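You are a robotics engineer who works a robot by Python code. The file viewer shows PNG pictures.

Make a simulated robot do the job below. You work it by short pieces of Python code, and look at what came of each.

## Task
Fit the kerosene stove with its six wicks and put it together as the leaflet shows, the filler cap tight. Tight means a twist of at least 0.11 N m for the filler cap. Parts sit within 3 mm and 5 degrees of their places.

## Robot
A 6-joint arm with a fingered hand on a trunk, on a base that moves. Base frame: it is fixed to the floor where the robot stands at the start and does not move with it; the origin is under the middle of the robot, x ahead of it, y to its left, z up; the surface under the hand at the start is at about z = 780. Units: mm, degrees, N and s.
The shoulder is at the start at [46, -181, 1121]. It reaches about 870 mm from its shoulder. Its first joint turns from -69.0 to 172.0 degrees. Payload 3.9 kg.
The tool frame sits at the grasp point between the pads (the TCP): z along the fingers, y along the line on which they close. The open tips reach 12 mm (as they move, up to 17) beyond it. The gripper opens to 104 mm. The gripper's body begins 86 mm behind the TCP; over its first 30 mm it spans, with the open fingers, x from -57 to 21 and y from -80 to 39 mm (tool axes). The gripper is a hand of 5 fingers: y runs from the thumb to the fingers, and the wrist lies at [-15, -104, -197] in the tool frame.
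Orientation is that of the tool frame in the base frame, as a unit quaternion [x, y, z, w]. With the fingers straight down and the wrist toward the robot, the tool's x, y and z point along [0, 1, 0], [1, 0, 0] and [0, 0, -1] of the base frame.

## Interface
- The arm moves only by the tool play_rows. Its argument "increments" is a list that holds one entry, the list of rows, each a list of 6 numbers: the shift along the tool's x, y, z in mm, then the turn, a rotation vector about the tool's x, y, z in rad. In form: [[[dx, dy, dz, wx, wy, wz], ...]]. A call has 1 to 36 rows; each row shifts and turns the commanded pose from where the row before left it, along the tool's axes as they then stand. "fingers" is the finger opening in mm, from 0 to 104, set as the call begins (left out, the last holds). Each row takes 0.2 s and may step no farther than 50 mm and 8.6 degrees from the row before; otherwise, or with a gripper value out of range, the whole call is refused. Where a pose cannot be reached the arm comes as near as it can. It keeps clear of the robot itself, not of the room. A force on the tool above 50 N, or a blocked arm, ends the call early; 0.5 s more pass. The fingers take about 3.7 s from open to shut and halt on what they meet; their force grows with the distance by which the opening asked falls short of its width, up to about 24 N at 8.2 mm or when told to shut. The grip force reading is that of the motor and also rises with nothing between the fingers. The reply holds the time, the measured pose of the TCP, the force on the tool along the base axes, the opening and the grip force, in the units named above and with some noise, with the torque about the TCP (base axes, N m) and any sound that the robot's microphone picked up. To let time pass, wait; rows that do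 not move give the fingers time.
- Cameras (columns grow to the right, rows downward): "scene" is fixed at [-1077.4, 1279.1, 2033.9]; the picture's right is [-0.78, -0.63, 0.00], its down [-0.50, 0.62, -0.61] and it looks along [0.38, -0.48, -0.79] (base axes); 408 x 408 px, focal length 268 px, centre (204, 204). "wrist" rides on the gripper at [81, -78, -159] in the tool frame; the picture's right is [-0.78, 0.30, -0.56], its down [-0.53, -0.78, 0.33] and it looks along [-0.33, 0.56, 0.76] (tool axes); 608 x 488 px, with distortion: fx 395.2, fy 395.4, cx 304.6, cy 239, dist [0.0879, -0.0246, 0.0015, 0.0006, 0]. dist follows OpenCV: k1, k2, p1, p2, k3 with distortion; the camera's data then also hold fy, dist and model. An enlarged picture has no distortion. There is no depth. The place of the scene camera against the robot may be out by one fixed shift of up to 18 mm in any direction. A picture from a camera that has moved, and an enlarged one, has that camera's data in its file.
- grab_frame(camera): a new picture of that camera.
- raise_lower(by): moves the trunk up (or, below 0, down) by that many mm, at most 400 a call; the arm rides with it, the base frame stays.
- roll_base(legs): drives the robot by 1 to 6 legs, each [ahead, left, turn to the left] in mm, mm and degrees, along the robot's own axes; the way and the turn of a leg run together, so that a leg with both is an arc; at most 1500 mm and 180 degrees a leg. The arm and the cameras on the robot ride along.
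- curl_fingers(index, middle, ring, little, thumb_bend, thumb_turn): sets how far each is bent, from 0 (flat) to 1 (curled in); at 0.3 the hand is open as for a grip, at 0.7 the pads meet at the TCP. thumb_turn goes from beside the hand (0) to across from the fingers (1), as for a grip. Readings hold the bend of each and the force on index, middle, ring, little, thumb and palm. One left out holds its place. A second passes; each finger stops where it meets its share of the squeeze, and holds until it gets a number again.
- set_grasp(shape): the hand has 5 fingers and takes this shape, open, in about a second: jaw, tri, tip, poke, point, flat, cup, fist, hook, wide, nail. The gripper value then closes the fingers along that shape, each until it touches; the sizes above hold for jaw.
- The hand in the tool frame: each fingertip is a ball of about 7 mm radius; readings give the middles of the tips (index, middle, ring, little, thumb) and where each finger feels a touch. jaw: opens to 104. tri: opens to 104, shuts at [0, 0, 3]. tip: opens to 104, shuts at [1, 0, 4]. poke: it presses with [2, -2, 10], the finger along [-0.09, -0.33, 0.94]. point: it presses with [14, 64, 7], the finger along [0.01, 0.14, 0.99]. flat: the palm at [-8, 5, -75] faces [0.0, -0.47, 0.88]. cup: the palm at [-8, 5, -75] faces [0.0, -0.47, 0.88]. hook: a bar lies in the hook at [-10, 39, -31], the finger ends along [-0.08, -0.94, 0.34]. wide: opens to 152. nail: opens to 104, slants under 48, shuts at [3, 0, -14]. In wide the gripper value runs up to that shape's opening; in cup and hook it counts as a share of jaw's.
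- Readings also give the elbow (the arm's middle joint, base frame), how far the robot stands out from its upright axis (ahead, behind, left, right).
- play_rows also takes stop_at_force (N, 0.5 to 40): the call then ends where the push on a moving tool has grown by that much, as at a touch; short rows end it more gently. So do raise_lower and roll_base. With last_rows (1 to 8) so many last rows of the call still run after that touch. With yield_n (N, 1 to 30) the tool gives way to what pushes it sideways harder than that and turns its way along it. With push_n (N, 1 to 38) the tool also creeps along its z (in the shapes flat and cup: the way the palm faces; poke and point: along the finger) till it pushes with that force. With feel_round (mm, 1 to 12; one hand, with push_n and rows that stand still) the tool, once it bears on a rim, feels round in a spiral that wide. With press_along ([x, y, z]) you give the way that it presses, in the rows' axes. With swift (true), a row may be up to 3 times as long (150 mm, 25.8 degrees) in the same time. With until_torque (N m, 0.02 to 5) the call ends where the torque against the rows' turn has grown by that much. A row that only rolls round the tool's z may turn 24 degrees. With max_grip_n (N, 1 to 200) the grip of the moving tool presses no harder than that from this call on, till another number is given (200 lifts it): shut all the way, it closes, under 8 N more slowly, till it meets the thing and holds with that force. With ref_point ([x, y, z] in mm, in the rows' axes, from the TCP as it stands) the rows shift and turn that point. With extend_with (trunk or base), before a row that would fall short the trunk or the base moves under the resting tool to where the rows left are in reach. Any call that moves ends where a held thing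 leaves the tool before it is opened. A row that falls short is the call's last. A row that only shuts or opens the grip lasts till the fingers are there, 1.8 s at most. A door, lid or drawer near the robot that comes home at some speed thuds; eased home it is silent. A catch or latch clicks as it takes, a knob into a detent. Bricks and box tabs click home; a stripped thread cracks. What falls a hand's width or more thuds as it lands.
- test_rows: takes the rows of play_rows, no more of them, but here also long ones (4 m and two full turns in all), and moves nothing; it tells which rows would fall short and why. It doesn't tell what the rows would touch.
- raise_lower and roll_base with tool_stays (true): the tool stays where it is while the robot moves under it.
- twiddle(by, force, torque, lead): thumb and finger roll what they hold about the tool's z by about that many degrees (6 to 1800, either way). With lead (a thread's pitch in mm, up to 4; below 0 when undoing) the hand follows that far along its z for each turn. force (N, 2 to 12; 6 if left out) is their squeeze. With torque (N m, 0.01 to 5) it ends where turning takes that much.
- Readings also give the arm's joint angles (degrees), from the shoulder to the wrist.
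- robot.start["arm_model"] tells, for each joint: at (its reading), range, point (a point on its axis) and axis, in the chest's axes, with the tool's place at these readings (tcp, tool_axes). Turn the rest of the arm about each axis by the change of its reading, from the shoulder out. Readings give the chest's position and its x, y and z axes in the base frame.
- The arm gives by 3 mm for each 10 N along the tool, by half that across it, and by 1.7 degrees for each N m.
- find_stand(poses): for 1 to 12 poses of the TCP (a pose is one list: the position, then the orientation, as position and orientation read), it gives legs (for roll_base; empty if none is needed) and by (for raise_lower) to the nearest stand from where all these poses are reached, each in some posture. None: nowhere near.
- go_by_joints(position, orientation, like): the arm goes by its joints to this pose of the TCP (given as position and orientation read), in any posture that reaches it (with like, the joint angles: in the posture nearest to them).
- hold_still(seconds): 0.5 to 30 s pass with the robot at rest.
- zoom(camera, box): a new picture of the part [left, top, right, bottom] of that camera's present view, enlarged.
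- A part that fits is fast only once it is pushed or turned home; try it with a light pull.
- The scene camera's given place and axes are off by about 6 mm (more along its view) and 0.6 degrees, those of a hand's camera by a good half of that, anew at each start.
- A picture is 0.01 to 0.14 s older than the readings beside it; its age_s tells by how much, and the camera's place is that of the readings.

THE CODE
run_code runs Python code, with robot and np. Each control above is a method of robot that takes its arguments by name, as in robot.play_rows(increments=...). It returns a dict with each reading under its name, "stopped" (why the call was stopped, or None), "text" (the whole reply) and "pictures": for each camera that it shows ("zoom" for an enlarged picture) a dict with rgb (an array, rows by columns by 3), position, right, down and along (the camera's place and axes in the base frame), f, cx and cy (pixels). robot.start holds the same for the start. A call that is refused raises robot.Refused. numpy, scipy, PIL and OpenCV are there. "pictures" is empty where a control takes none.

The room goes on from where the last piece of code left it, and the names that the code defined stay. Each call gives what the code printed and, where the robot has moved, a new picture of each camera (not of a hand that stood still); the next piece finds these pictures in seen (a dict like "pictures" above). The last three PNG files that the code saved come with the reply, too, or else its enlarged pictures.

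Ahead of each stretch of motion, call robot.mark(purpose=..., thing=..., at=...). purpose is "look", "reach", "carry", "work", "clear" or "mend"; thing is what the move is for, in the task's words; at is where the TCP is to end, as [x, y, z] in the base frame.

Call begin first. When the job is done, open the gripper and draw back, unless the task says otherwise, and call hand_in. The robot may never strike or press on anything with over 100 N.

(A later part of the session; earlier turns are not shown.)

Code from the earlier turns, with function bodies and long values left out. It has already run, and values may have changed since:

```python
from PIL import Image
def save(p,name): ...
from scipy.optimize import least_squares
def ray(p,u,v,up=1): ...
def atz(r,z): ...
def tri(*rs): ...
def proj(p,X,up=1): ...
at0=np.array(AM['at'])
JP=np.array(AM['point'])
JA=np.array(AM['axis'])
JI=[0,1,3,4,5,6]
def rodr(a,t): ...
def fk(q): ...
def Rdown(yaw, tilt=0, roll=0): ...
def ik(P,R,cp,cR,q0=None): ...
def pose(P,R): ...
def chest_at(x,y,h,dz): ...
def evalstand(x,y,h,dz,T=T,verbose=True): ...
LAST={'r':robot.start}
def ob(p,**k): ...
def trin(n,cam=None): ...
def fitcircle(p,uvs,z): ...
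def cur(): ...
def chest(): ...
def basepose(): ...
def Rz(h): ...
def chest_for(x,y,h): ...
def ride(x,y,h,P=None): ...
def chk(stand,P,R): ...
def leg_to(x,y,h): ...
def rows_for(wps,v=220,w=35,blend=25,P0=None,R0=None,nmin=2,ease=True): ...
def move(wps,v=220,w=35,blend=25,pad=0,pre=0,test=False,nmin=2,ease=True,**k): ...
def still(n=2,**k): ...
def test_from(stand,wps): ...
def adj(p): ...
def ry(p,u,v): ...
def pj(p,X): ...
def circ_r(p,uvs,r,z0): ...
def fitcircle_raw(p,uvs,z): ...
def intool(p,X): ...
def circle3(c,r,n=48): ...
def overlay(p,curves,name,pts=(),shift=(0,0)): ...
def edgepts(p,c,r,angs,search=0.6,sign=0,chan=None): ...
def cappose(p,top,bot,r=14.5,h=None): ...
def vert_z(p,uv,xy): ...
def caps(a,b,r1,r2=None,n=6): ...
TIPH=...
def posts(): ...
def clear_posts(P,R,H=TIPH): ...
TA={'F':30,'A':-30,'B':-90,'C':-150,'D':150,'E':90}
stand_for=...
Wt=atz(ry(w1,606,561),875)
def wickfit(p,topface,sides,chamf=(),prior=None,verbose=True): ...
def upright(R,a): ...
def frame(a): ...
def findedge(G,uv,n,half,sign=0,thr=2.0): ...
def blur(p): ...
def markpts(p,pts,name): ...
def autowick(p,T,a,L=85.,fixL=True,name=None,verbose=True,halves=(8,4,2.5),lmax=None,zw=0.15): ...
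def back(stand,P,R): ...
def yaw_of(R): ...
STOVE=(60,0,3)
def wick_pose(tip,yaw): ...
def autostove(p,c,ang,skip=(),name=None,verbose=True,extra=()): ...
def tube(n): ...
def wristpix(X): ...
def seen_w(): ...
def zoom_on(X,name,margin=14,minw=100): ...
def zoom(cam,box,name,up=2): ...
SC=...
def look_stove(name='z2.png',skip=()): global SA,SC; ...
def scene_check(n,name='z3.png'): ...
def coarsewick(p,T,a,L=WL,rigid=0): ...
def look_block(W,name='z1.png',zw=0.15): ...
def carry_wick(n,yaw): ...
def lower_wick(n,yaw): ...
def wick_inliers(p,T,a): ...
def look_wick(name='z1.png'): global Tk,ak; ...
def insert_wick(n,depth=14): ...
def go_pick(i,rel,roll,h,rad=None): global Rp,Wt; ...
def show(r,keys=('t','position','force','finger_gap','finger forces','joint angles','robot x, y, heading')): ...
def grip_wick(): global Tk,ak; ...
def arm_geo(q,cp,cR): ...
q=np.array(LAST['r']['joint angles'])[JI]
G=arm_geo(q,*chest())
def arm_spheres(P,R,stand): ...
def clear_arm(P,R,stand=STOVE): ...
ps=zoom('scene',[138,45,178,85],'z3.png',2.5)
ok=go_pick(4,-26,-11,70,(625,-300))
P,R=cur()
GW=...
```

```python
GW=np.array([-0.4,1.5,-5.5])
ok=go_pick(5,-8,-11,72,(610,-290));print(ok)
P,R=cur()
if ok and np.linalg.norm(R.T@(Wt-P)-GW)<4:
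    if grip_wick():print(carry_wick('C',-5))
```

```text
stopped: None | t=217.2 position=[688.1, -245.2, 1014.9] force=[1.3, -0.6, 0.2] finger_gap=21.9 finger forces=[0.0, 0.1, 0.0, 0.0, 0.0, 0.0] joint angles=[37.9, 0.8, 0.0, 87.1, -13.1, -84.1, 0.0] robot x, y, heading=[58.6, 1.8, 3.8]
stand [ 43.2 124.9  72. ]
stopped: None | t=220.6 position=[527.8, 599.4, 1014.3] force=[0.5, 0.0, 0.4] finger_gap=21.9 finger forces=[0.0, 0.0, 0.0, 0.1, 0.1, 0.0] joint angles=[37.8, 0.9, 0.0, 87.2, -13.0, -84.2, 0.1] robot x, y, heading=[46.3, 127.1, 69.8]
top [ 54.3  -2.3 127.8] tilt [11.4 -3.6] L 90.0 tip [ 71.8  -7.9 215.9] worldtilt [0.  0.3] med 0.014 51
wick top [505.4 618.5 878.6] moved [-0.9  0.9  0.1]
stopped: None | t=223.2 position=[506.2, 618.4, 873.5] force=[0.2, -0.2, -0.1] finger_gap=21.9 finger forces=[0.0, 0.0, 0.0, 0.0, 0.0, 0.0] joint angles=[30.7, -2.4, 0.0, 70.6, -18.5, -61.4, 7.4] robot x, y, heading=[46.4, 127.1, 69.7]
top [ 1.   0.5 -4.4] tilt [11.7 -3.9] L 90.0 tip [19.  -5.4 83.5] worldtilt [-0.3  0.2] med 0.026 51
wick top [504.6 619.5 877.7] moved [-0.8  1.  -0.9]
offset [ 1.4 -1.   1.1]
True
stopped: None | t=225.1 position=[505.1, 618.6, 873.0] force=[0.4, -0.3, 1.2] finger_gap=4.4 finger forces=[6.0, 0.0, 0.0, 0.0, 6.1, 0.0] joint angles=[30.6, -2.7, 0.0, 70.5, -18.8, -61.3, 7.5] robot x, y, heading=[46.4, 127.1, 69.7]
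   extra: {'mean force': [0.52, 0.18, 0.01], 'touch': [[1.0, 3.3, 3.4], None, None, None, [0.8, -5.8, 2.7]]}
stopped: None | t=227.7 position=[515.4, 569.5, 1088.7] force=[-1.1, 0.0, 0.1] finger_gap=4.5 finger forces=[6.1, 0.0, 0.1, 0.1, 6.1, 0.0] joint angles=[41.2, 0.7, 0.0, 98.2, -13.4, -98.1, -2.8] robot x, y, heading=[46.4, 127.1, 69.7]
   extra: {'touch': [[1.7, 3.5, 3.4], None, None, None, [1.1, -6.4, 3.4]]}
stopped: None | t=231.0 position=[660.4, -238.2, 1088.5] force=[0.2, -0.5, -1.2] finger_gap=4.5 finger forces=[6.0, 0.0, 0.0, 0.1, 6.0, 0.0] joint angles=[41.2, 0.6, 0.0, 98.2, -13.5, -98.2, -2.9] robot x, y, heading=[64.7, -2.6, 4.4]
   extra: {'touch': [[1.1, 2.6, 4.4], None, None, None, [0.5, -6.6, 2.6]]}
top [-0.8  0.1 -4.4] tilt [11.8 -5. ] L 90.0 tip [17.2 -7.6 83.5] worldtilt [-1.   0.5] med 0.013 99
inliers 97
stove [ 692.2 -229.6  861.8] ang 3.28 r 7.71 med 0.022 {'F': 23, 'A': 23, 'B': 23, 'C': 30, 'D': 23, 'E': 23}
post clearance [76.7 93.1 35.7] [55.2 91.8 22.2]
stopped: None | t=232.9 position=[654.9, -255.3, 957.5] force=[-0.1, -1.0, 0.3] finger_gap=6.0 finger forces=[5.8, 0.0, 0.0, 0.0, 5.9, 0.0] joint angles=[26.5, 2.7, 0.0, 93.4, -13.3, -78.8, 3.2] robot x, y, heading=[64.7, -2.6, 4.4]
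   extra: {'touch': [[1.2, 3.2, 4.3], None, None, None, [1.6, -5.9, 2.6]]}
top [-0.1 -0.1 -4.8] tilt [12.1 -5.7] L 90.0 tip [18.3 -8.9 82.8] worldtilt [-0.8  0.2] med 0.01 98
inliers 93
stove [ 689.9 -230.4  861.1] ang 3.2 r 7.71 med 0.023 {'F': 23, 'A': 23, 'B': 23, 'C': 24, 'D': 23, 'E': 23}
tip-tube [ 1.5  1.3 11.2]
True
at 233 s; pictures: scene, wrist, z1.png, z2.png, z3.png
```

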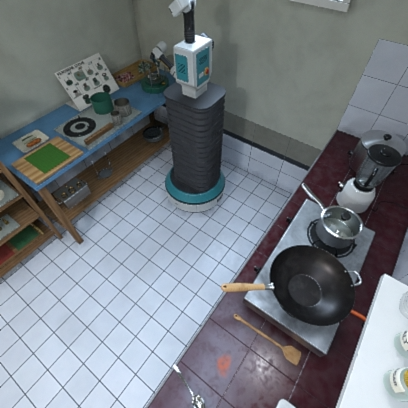

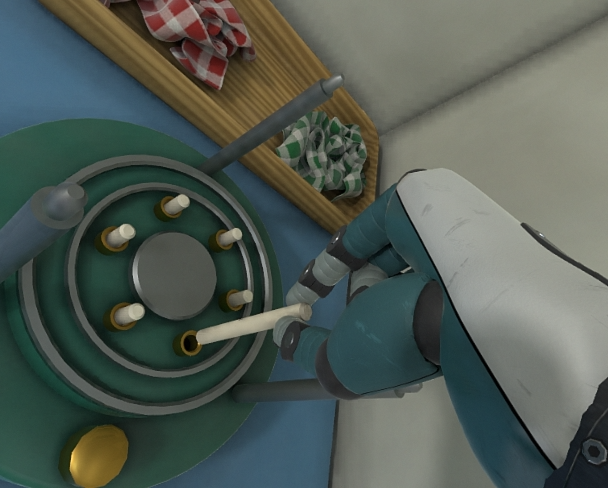

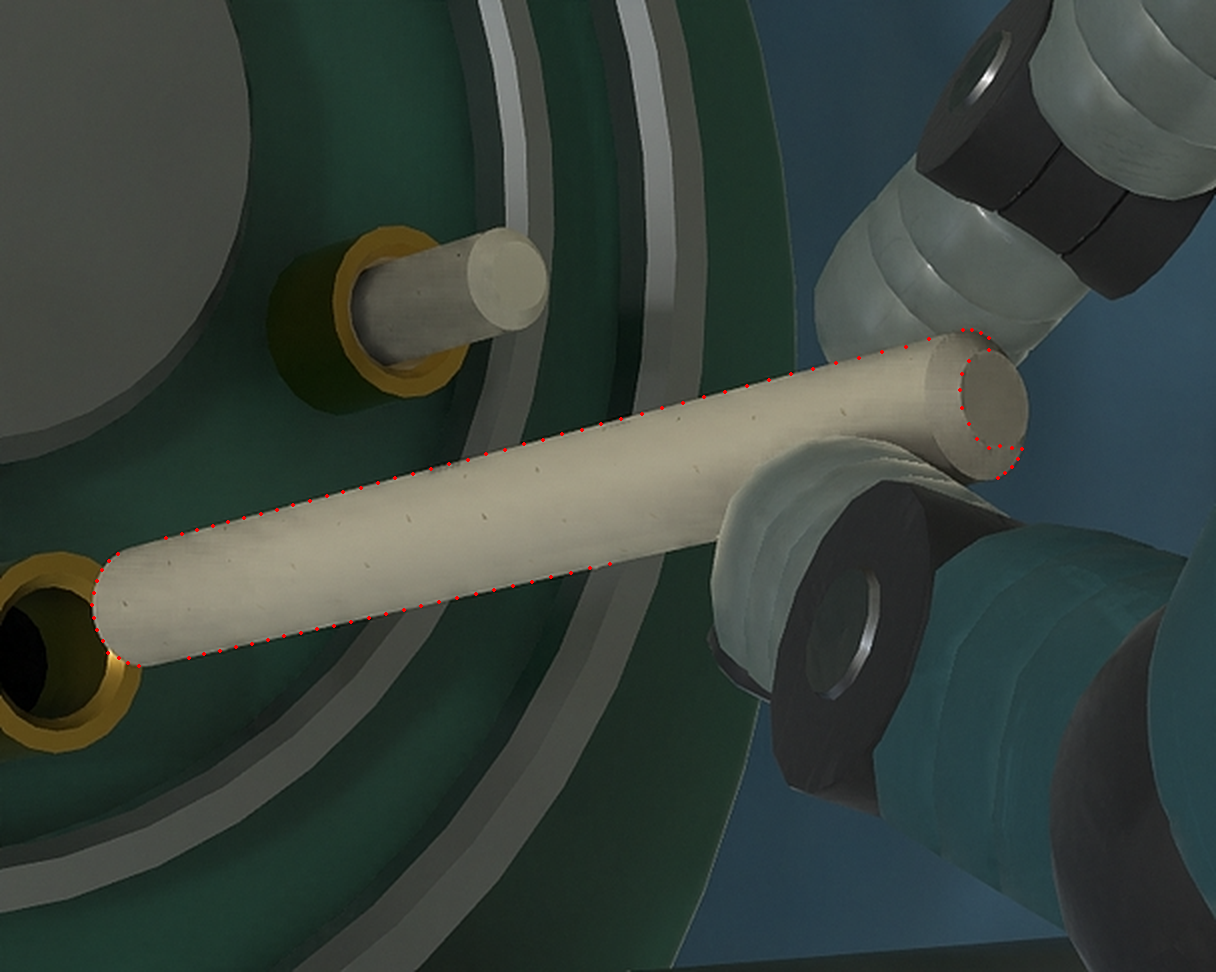

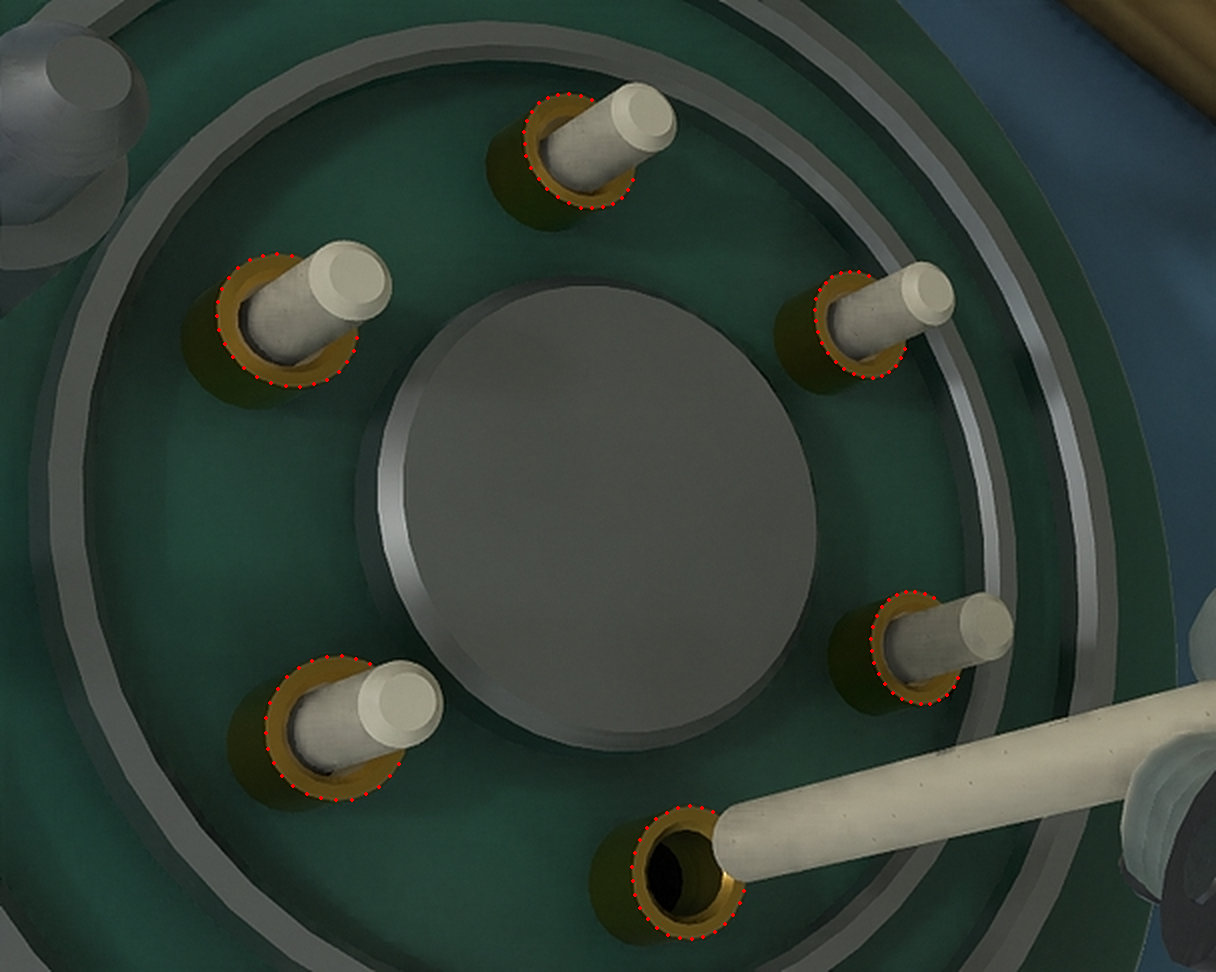

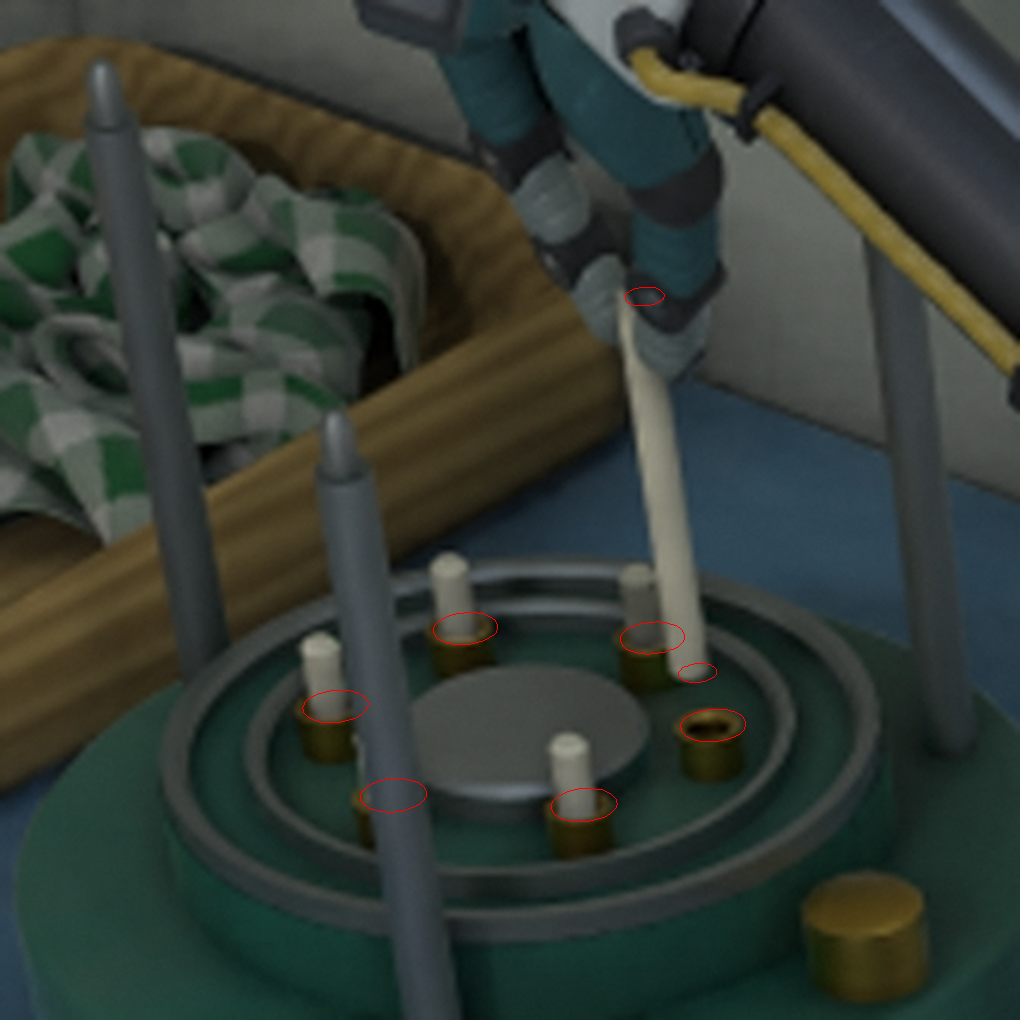

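```python
sA=zoom('wrist',[0,150,335,418],'z2.png',2);SCa=SC.copy()
r=insert_wick('C',16)
import matplotlib
matplotlib.use('Agg')
```

```text
stopped: None | t=237.6 position=[652.4, -255.5, 877.2] force=[1.2, -1.0, 1.9] finger_gap=4.8 finger forces=[6.5, 0.1, 0.0, 0.1, 5.6, 0.0] joint angles=[20.5, 2.4, 0.0, 85.9, -14.6, -64.5, 6.7] robot x, y, heading=[64.7, -2.6, 4.4]
   extra: {'touch': [[1.7, 3.6, 4.1], None, None, None, [1.3, -4.4, 2.8]]}
Traceback (most recent call last):
  File "code67", line 4, in <module>
    import matplotlib
ModuleNotFoundError: No module named 'matplotlib'
at 238 s; pictures: scene, wrist, z2.png, z1.png, z3.png
```

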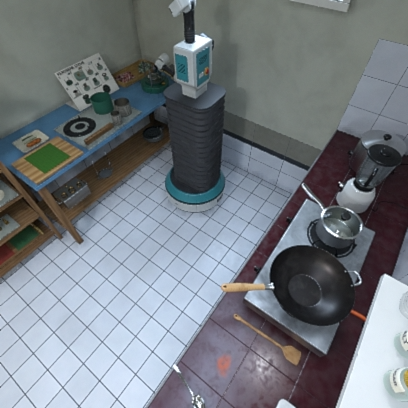

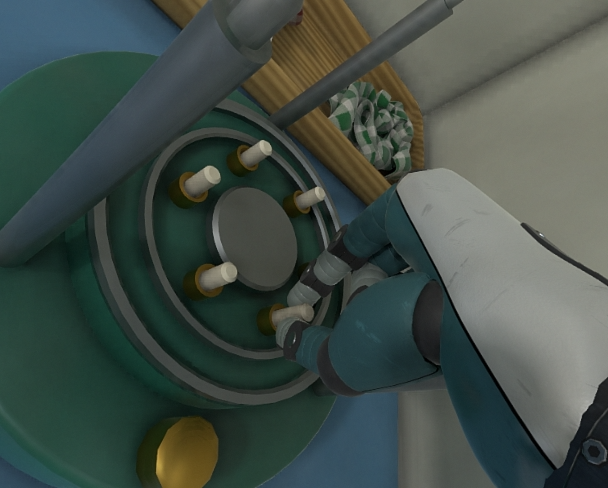

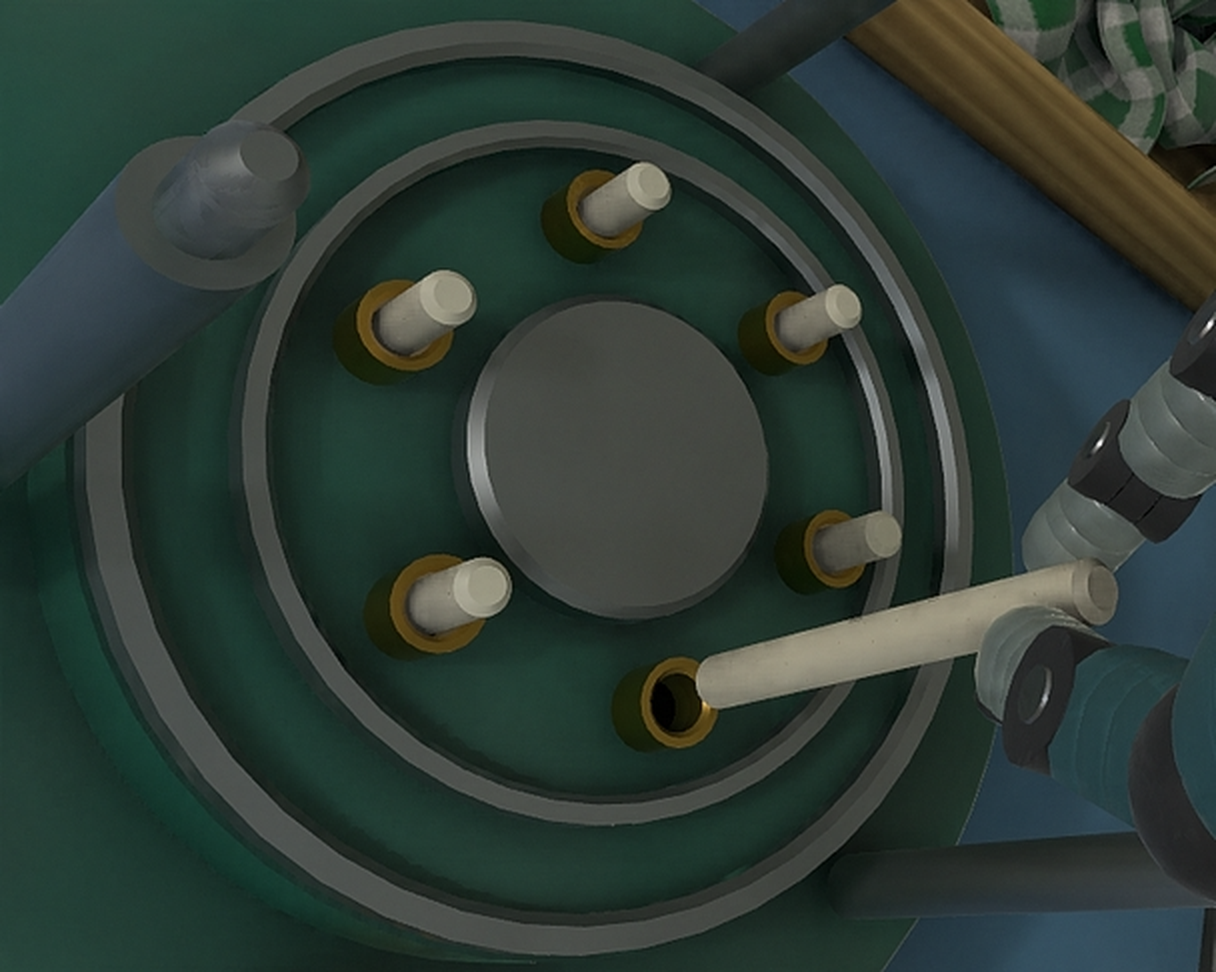

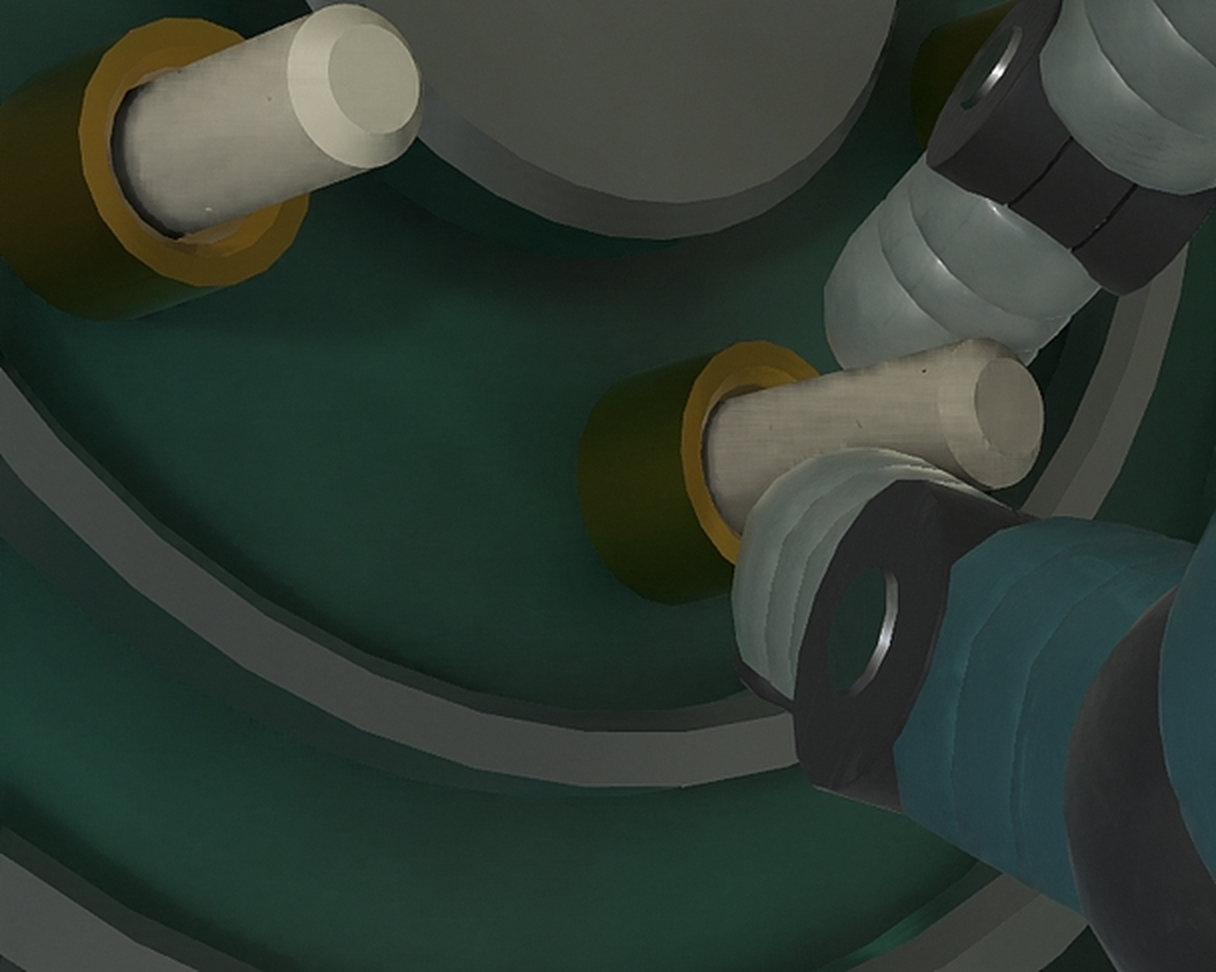

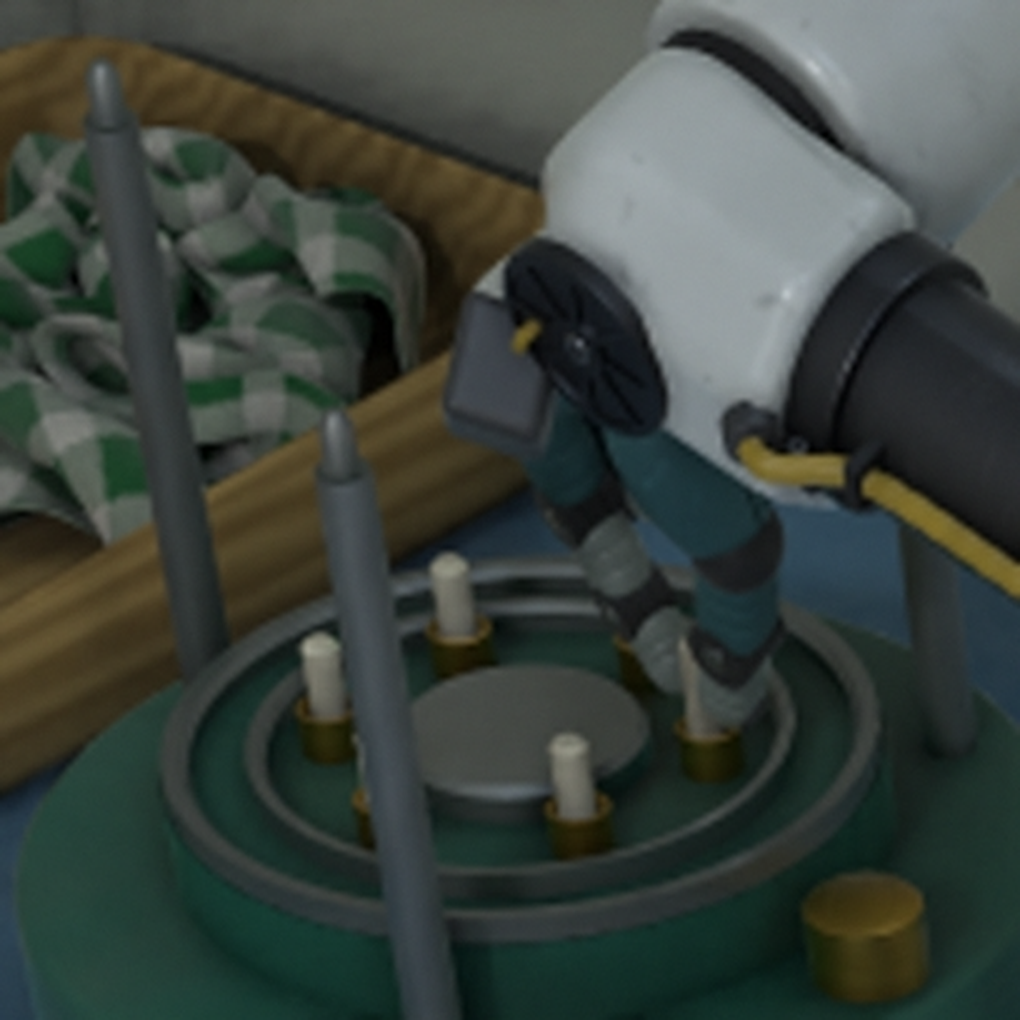

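```python
def axial(p,uvs,c):
    s=least_squares(lambda x:[np.linalg.norm(atz(ry(p,*u),c[2]+x[1])[:2]-c[:2])-x[0] for u in uvs],[50,-3]);return np.round(s.x,2).tolist(),round(float(np.std(s.fun)),2)
print('disc top',axial(sA,[(610,301),(768,465),(640,606),(486,450),(520,340),(730,360),(730,572),(530,560)],SCa))
print('disc chamfer low',axial(sA,[(467,440),(490,530),(560,602),(630,618),(700,600),(490,358)],SCa))
print('disc foot',axial(sA,[(452,450),(470,375),(475,540),(530,595)],SCa))
print('ring1 outer top',axial(sA,[(540,120),(242,440),(612,825),(904,520),(760,203),(330,690)],SCa))
print('ring1 inner top',axial(sA,[(545,136),(266,440),(612,803),(893,510),(350,675)],SCa))
print('ring1 inner chamfer low',axial(sA,[(545,147),(612,795),(882,500),(760,227),(400,722),(400,181)],SCa))
print('ring2 outer top',axial(sA,[(500,20),(85,460),(560,955),(971,540),(800,145),(250,830)],SCa))
print('ring2 inner top',axial(sA,[(505,41),(122,450),(560,926),(958,530),(270,800)],SCa))
print('ring2 chamfer low',axial(sA,[(505,57),(560,912),(942,530),(800,177),(340,847),(320,110)],SCa))
print('post tip',vert_z(sA,(269,157),SCa[:2]+103*np.array([np.cos(np.radians(123.2)),np.sin(np.radians(123.2))]))-SCa,'shoulder',vert_z(sA,(206,213),SCa[:2]+103*np.array([np.cos(np.radians(123.2)),np.sin(np.radians(123.2))]))-SCa)
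pa2=zoom('scene',[106,94,136,124],'z1.png',2.5)
Image.fromarray(seen['wrist']['rgb']).save('z2.png')
```

```text
disc top ([28.41, -1.7], 0.27)
disc chamfer low ([29.97, -4.63], 0.13)
disc foot ([29.7, -10.76], 0.18)
ring1 outer top ([64.44, -4.1], 0.14)
ring1 inner top ([61.13, -3.63], 0.12)
ring1 inner chamfer low ([60.15, -5.62], 0.55)
ring2 outer top ([84.29, -4.57], 0.2)
ring2 inner top ([79.99, -4.1], 0.19)
ring2 chamfer low ([78.03, -6.4], 0.63)
post tip [-56.3  86.7 120.1] shoulder [-56.3  86.9 106.8]
at 238 s; pictures: z1.png, z2.png
```

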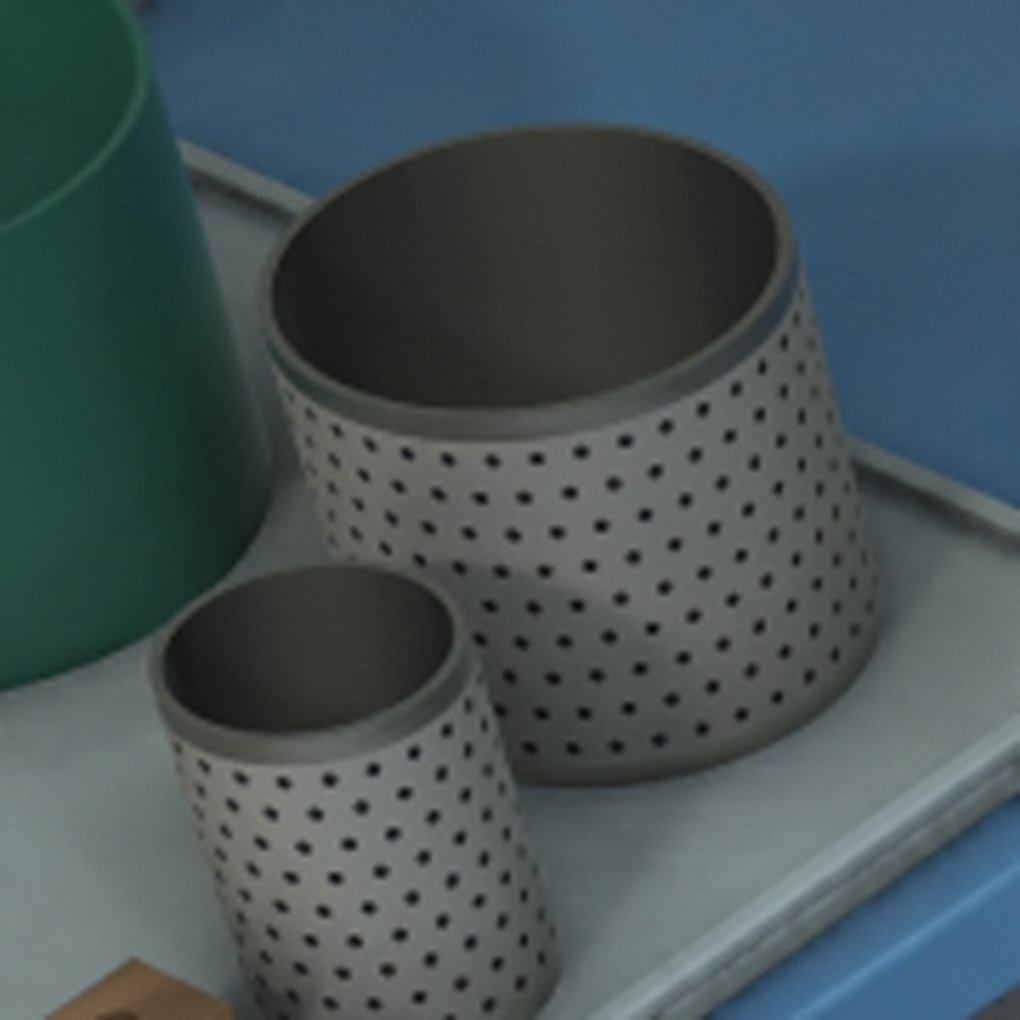

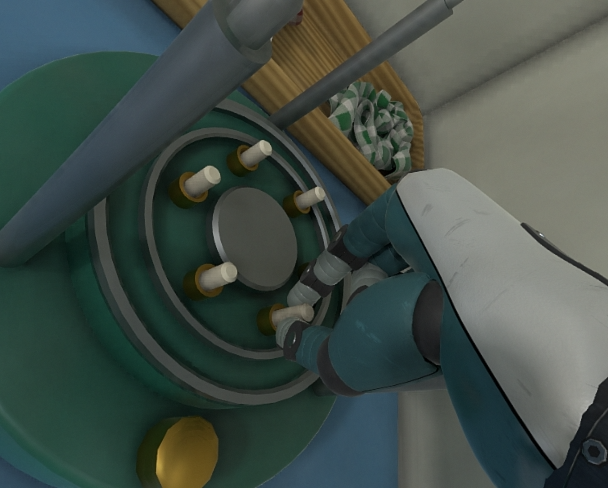

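```python
P,R=cur();b=basepose()
Pe=np.r_[b[:2]+(Rz(b[2])@[575,-275,0])[:2],1015]
robot.mark(purpose='clear',thing='wick',at=[float(x) for x in Pe])
r=move([(np.r_[P[:2],945],None),(Pe,Rdown(b[2]-8,0,0))],v=150,pre=3,fingers=26)
sB=look_stove('z1.png');sC=zoom('scene',[140,58,168,86],'z2.png',2)
overlay(sB,[circle3(tube(n)+[0,0,15.4],3) for n in TA],'z1.png')
```

```text
stopped: None | t=241.2 position=[659.5, -232.8, 1012.3] force=[-0.5, -0.4, -0.1] finger_gap=23.4 finger forces=[0.1, 0.0, 0.0, 0.0, 0.1, 0.0] joint angles=[34.6, 6.1, 0.0, 96.0, 0.9, -93.3, 6.8] robot x, y, heading=[64.7, -2.6, 4.4]
stove [ 691.5 -231.1  859.8] ang 2.92 r 7.71 med 0.019 {'F': 23, 'A': 23, 'B': 23, 'C': 22, 'D': 23, 'E': 23}
at 241 s; pictures: scene, wrist, z2.png, z1.png
```

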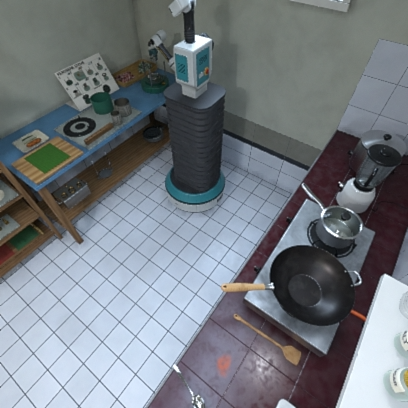

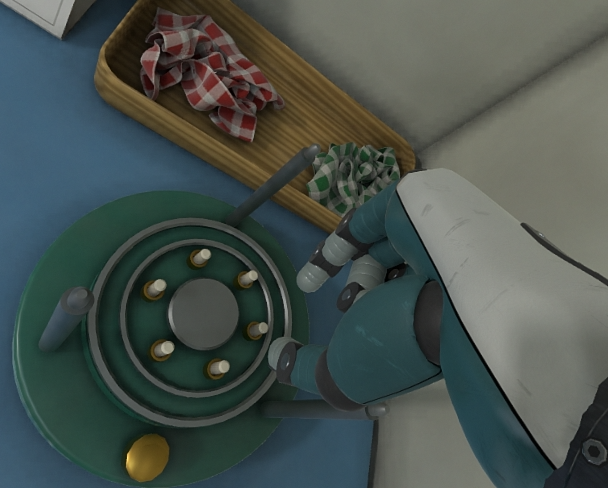

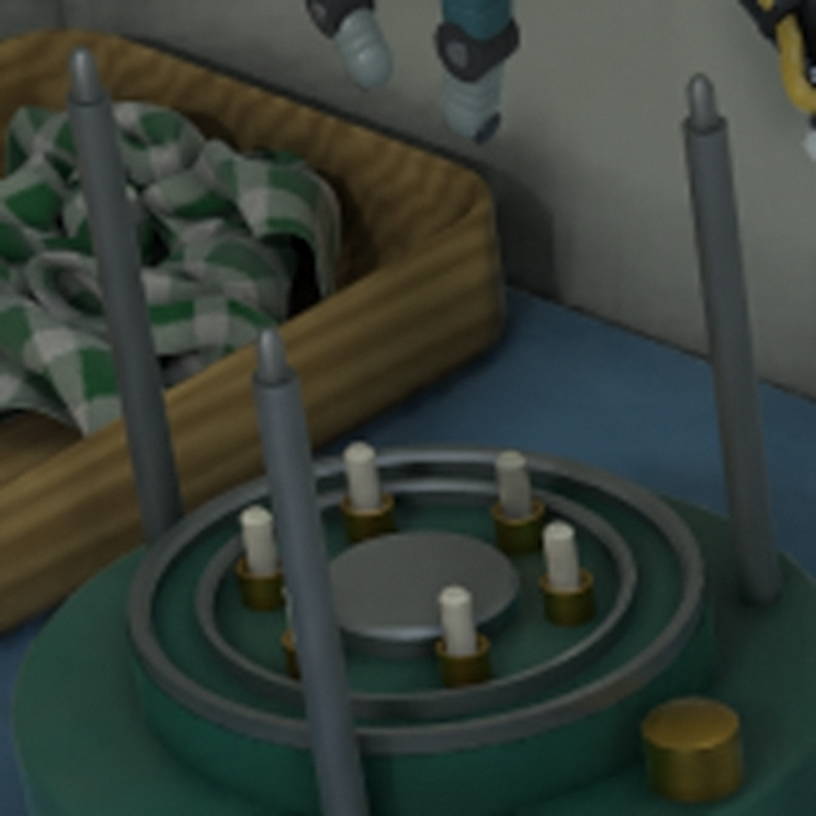

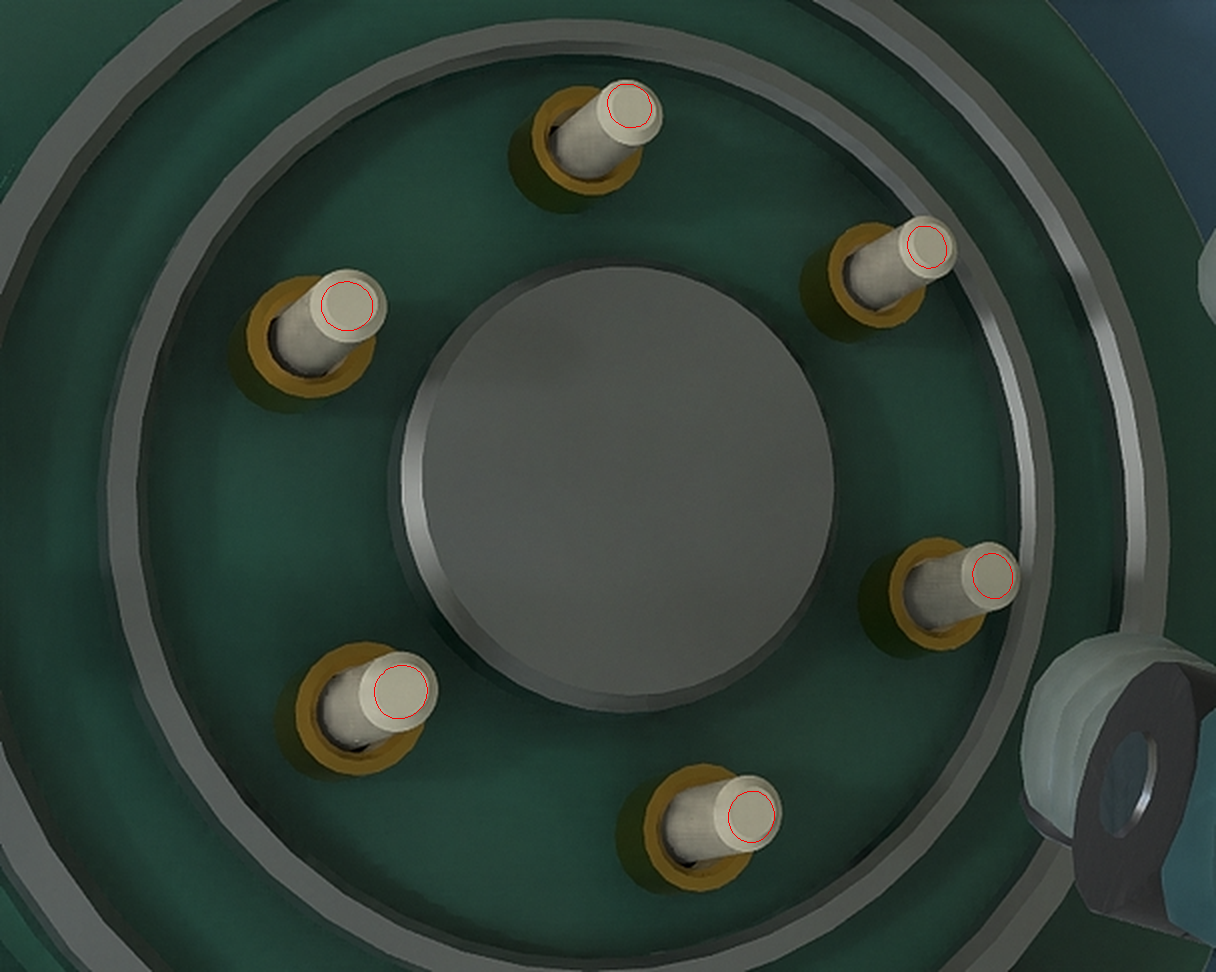

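```python
robot.mark(purpose='reach',thing='inner sleeve',at=[532,331,862])
s=stand_for([532,331],56);print(s)
r=show(robot.roll_base(legs=[leg_to(*s)]))
r=show(robot.set_grasp(shape='tri'));print(r['fingertips'])
i1=zoom_on(np.vstack([circle3([532,331,872],34),circle3([532,331,788],34)]),'z1.png',12)
i2=zoom('wrist',[0,0,608,486],'z2.png',2)
```

```text
(np.float64(-17.864933585947256), np.float64(7.847350602657571), 56)
stopped: None | t=244.3 position=[532.4, 333.6, 1012.4] force=[0.2, -0.7, -0.7] finger_gap=23.4 finger forces=[0.0, 0.1, 0.0, 0.0, 0.0, 0.1] joint angles=[34.5, 6.0, 0.0, 96.0, 0.8, -93.2, 6.8] robot x, y, heading=[-25.3, 14.3, 56.2]
stopped: None | t=245.2 position=[532.7, 333.7, 1012.1] force=[-0.2, 0.6, 0.2] finger_gap=96.6 finger forces=[0.0, 0.0, 0.0, 0.0, 0.0, 0.0] joint angles=[34.6, 6.1, 0.0, 96.0, 0.9, -93.2, 6.8] robot x, y, heading=[-25.4, 14.3, 56.2]
[[7.2, 58.2, 3.4], [-9.0, 56.1, 4.2], [-24.8, -6.7, -55.8], [-36.8, -8.6, -62.8], [0.2, -58.8, 2.4]]
at 246 s; pictures: scene, wrist, z1.png, z2.png
```

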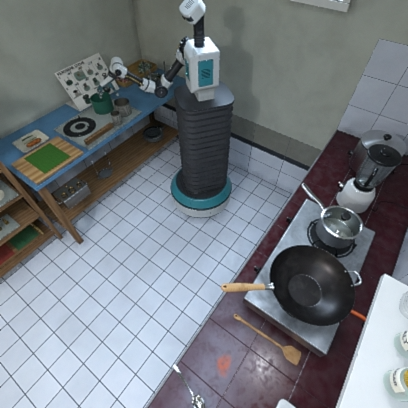

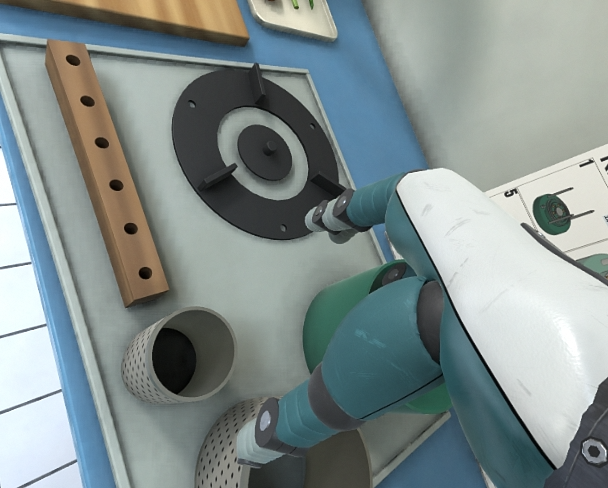

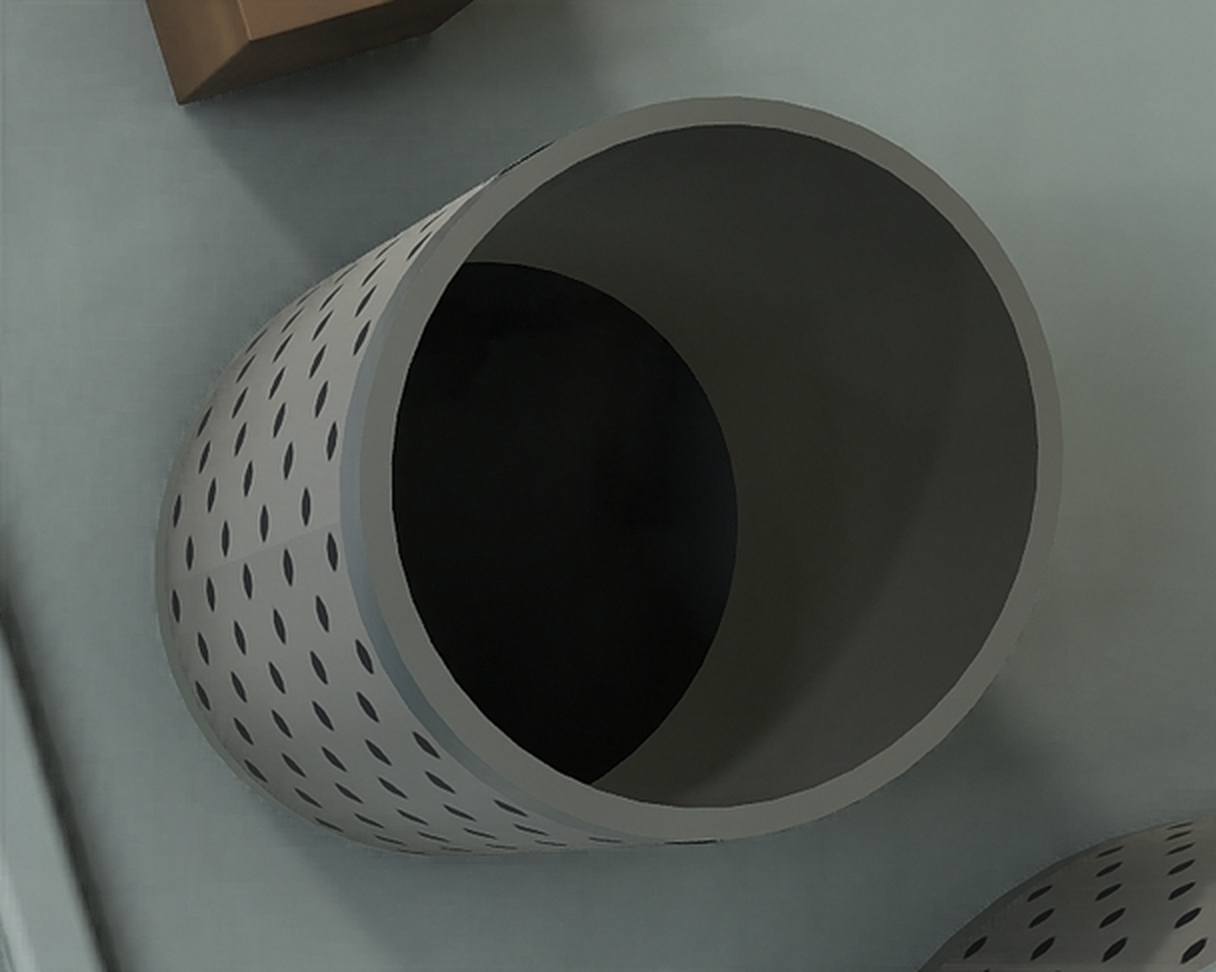

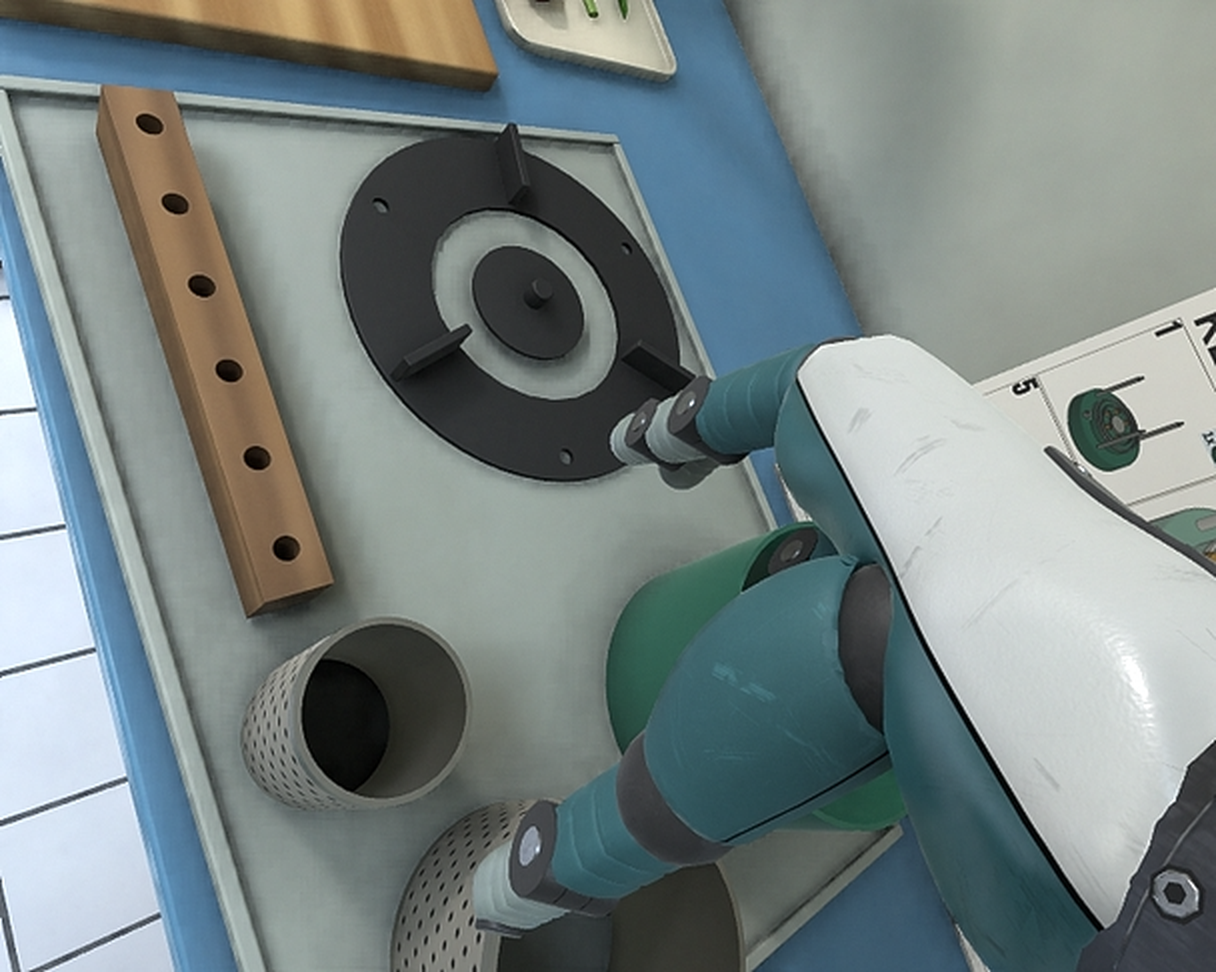

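```python
def cylfit(p,man,dims,T0,a0=None,free='pose',name=None,zb=None,auto=True,span=18,half=2.5):
    # man: {'ti','to','bo','bi'} -> pixel lists; dims=(ri,ro,H); world coordinates; T = centre of top rim
    a0=np.array([0,0,-1.]) if a0 is None else a0;up=p['up'];g=blur(p)
    def unpack(x):
        if free=='dims':return np.array([x[0],x[1],zb+x[4]]),a0,(x[2],x[3],x[4])
        if free=='pos':return x[:3],a0,dims
        a=np.array([x[3],x[4],-1]);return x[:3],a/np.linalg.norm(a),dims
    x={'dims':np.r_[T0[:2],dims],'pos':np.array(T0,float),'pose':np.r_[T0,a0[:2]/-a0[2]]}[free]
    def circ(k,T,a,D):return T+a*(D[2] if k[0]=='b' else 0),(D[0] if k[1]=='i' else D[1])
    def res(x,E):
        T,a,D=unpack(x);e=[]
        for k,(o,d) in E:
            C,r=circ(k,T,a,D);e.append(np.linalg.norm(o+d*((C-o)@a)/(d@a)-C)-r)
        return np.array(e)
    E0=[(k,ry(p,*u)) for k in man for u in man[k]];s=least_squares(res,x,args=(E0,));x=s.x;pts=[]
    for it in range(2 if auto else 0):
        T,a,D=unpack(x);u,v=frame(a);E=[];pts=[]
        for k in man:
            C,r=circ(k,T,a,D);ms=[o+d*((C-o)@a)/(d@a)-C for kk,(o,d) in E0 if kk==k];ms=np.array([m/np.linalg.norm(m) for m in ms])
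            for an in np.radians(np.arange(0,360,3)):
                dv=np.cos(an)*u+np.sin(an)*v
                if (ms@dv).max()<np.cos(np.radians(span)):continue
                uv=pj(p,C+r*dv)[0]/up;t=pj(p,C+r*dv+np.cross(a,dv))[0]/up-uv;t/=np.linalg.norm(t)
                e=findedge(g,uv,np.array([-t[1],t[0]]),half,thr=4)
                if e is not None:E.append((k,ry(p,*(e*up))));pts.append(e)
        s=least_squares(res,x,args=(E,),loss='cauchy',f_scale=0.15);x=s.x
    T,a,D=unpack(x);print('top',T,'tilt',np.degrees(a[:2]),'bottom',T+a*D[2],'dims',np.round(D,2).tolist(),'in tool',intool(p,T),'med',round(float(np.median(np.abs(s.fun))),3),len(pts))
    if name:markpts(p,pts,name)
    return T,a,D
Ti,ai,DI=cylfit(i1,{'ti':[(735,124),(950,222),(1038,450),(950,690),(700,808),(480,725),(392,490),(470,255),(590,158)],'to':[(735,96),(970,200),(700,840),(900,776),(360,490),(460,750)],'bi':[(480,262),(650,325),(737,520),(690,690),(600,777)]},(31,33.5,85),[532,331,872],free='dims',zb=787.5,name='z1.png')
R=Rdown(48,-1);Pg=Ti-R@[-0.8,0,-10]
r=move([(Pg+[0,0,35],R),(Pg,None)],v=120,blend=10,fingers=84,pad=1);print(r['fingertips'])
i3=zoom('wrist',[160,215,410,415],'z2.png',2)
```

```text
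top [528.9 332.3 872.5] tilt [0. 0.] bottom [528.9 332.3 787.5] dims [31.03, 33.78, 84.97] in tool [  1.9  -3.4 139.6] med 0.026 215
stopped: None | t=250.8 position=[530.1, 333.1, 863.3] force=[0.0, 0.1, 0.1] finger_gap=84.9 finger forces=[0.1, 0.0, 0.1, 0.0, 0.0, 0.0] joint angles=[23.3, 4.6, 0.0, 83.5, -1.0, -68.6, 7.9] robot x, y, heading=[-25.4, 14.3, 56.2]
[[8.0, 48.5, 4.6], [-9.6, 49.2, 3.8], [-24.8, -6.9, -55.4], [-36.5, -7.9, -62.1], [0.0, -49.9, 3.7]]
at 251 s; pictures: scene, wrist, z1.png, z2.png
```

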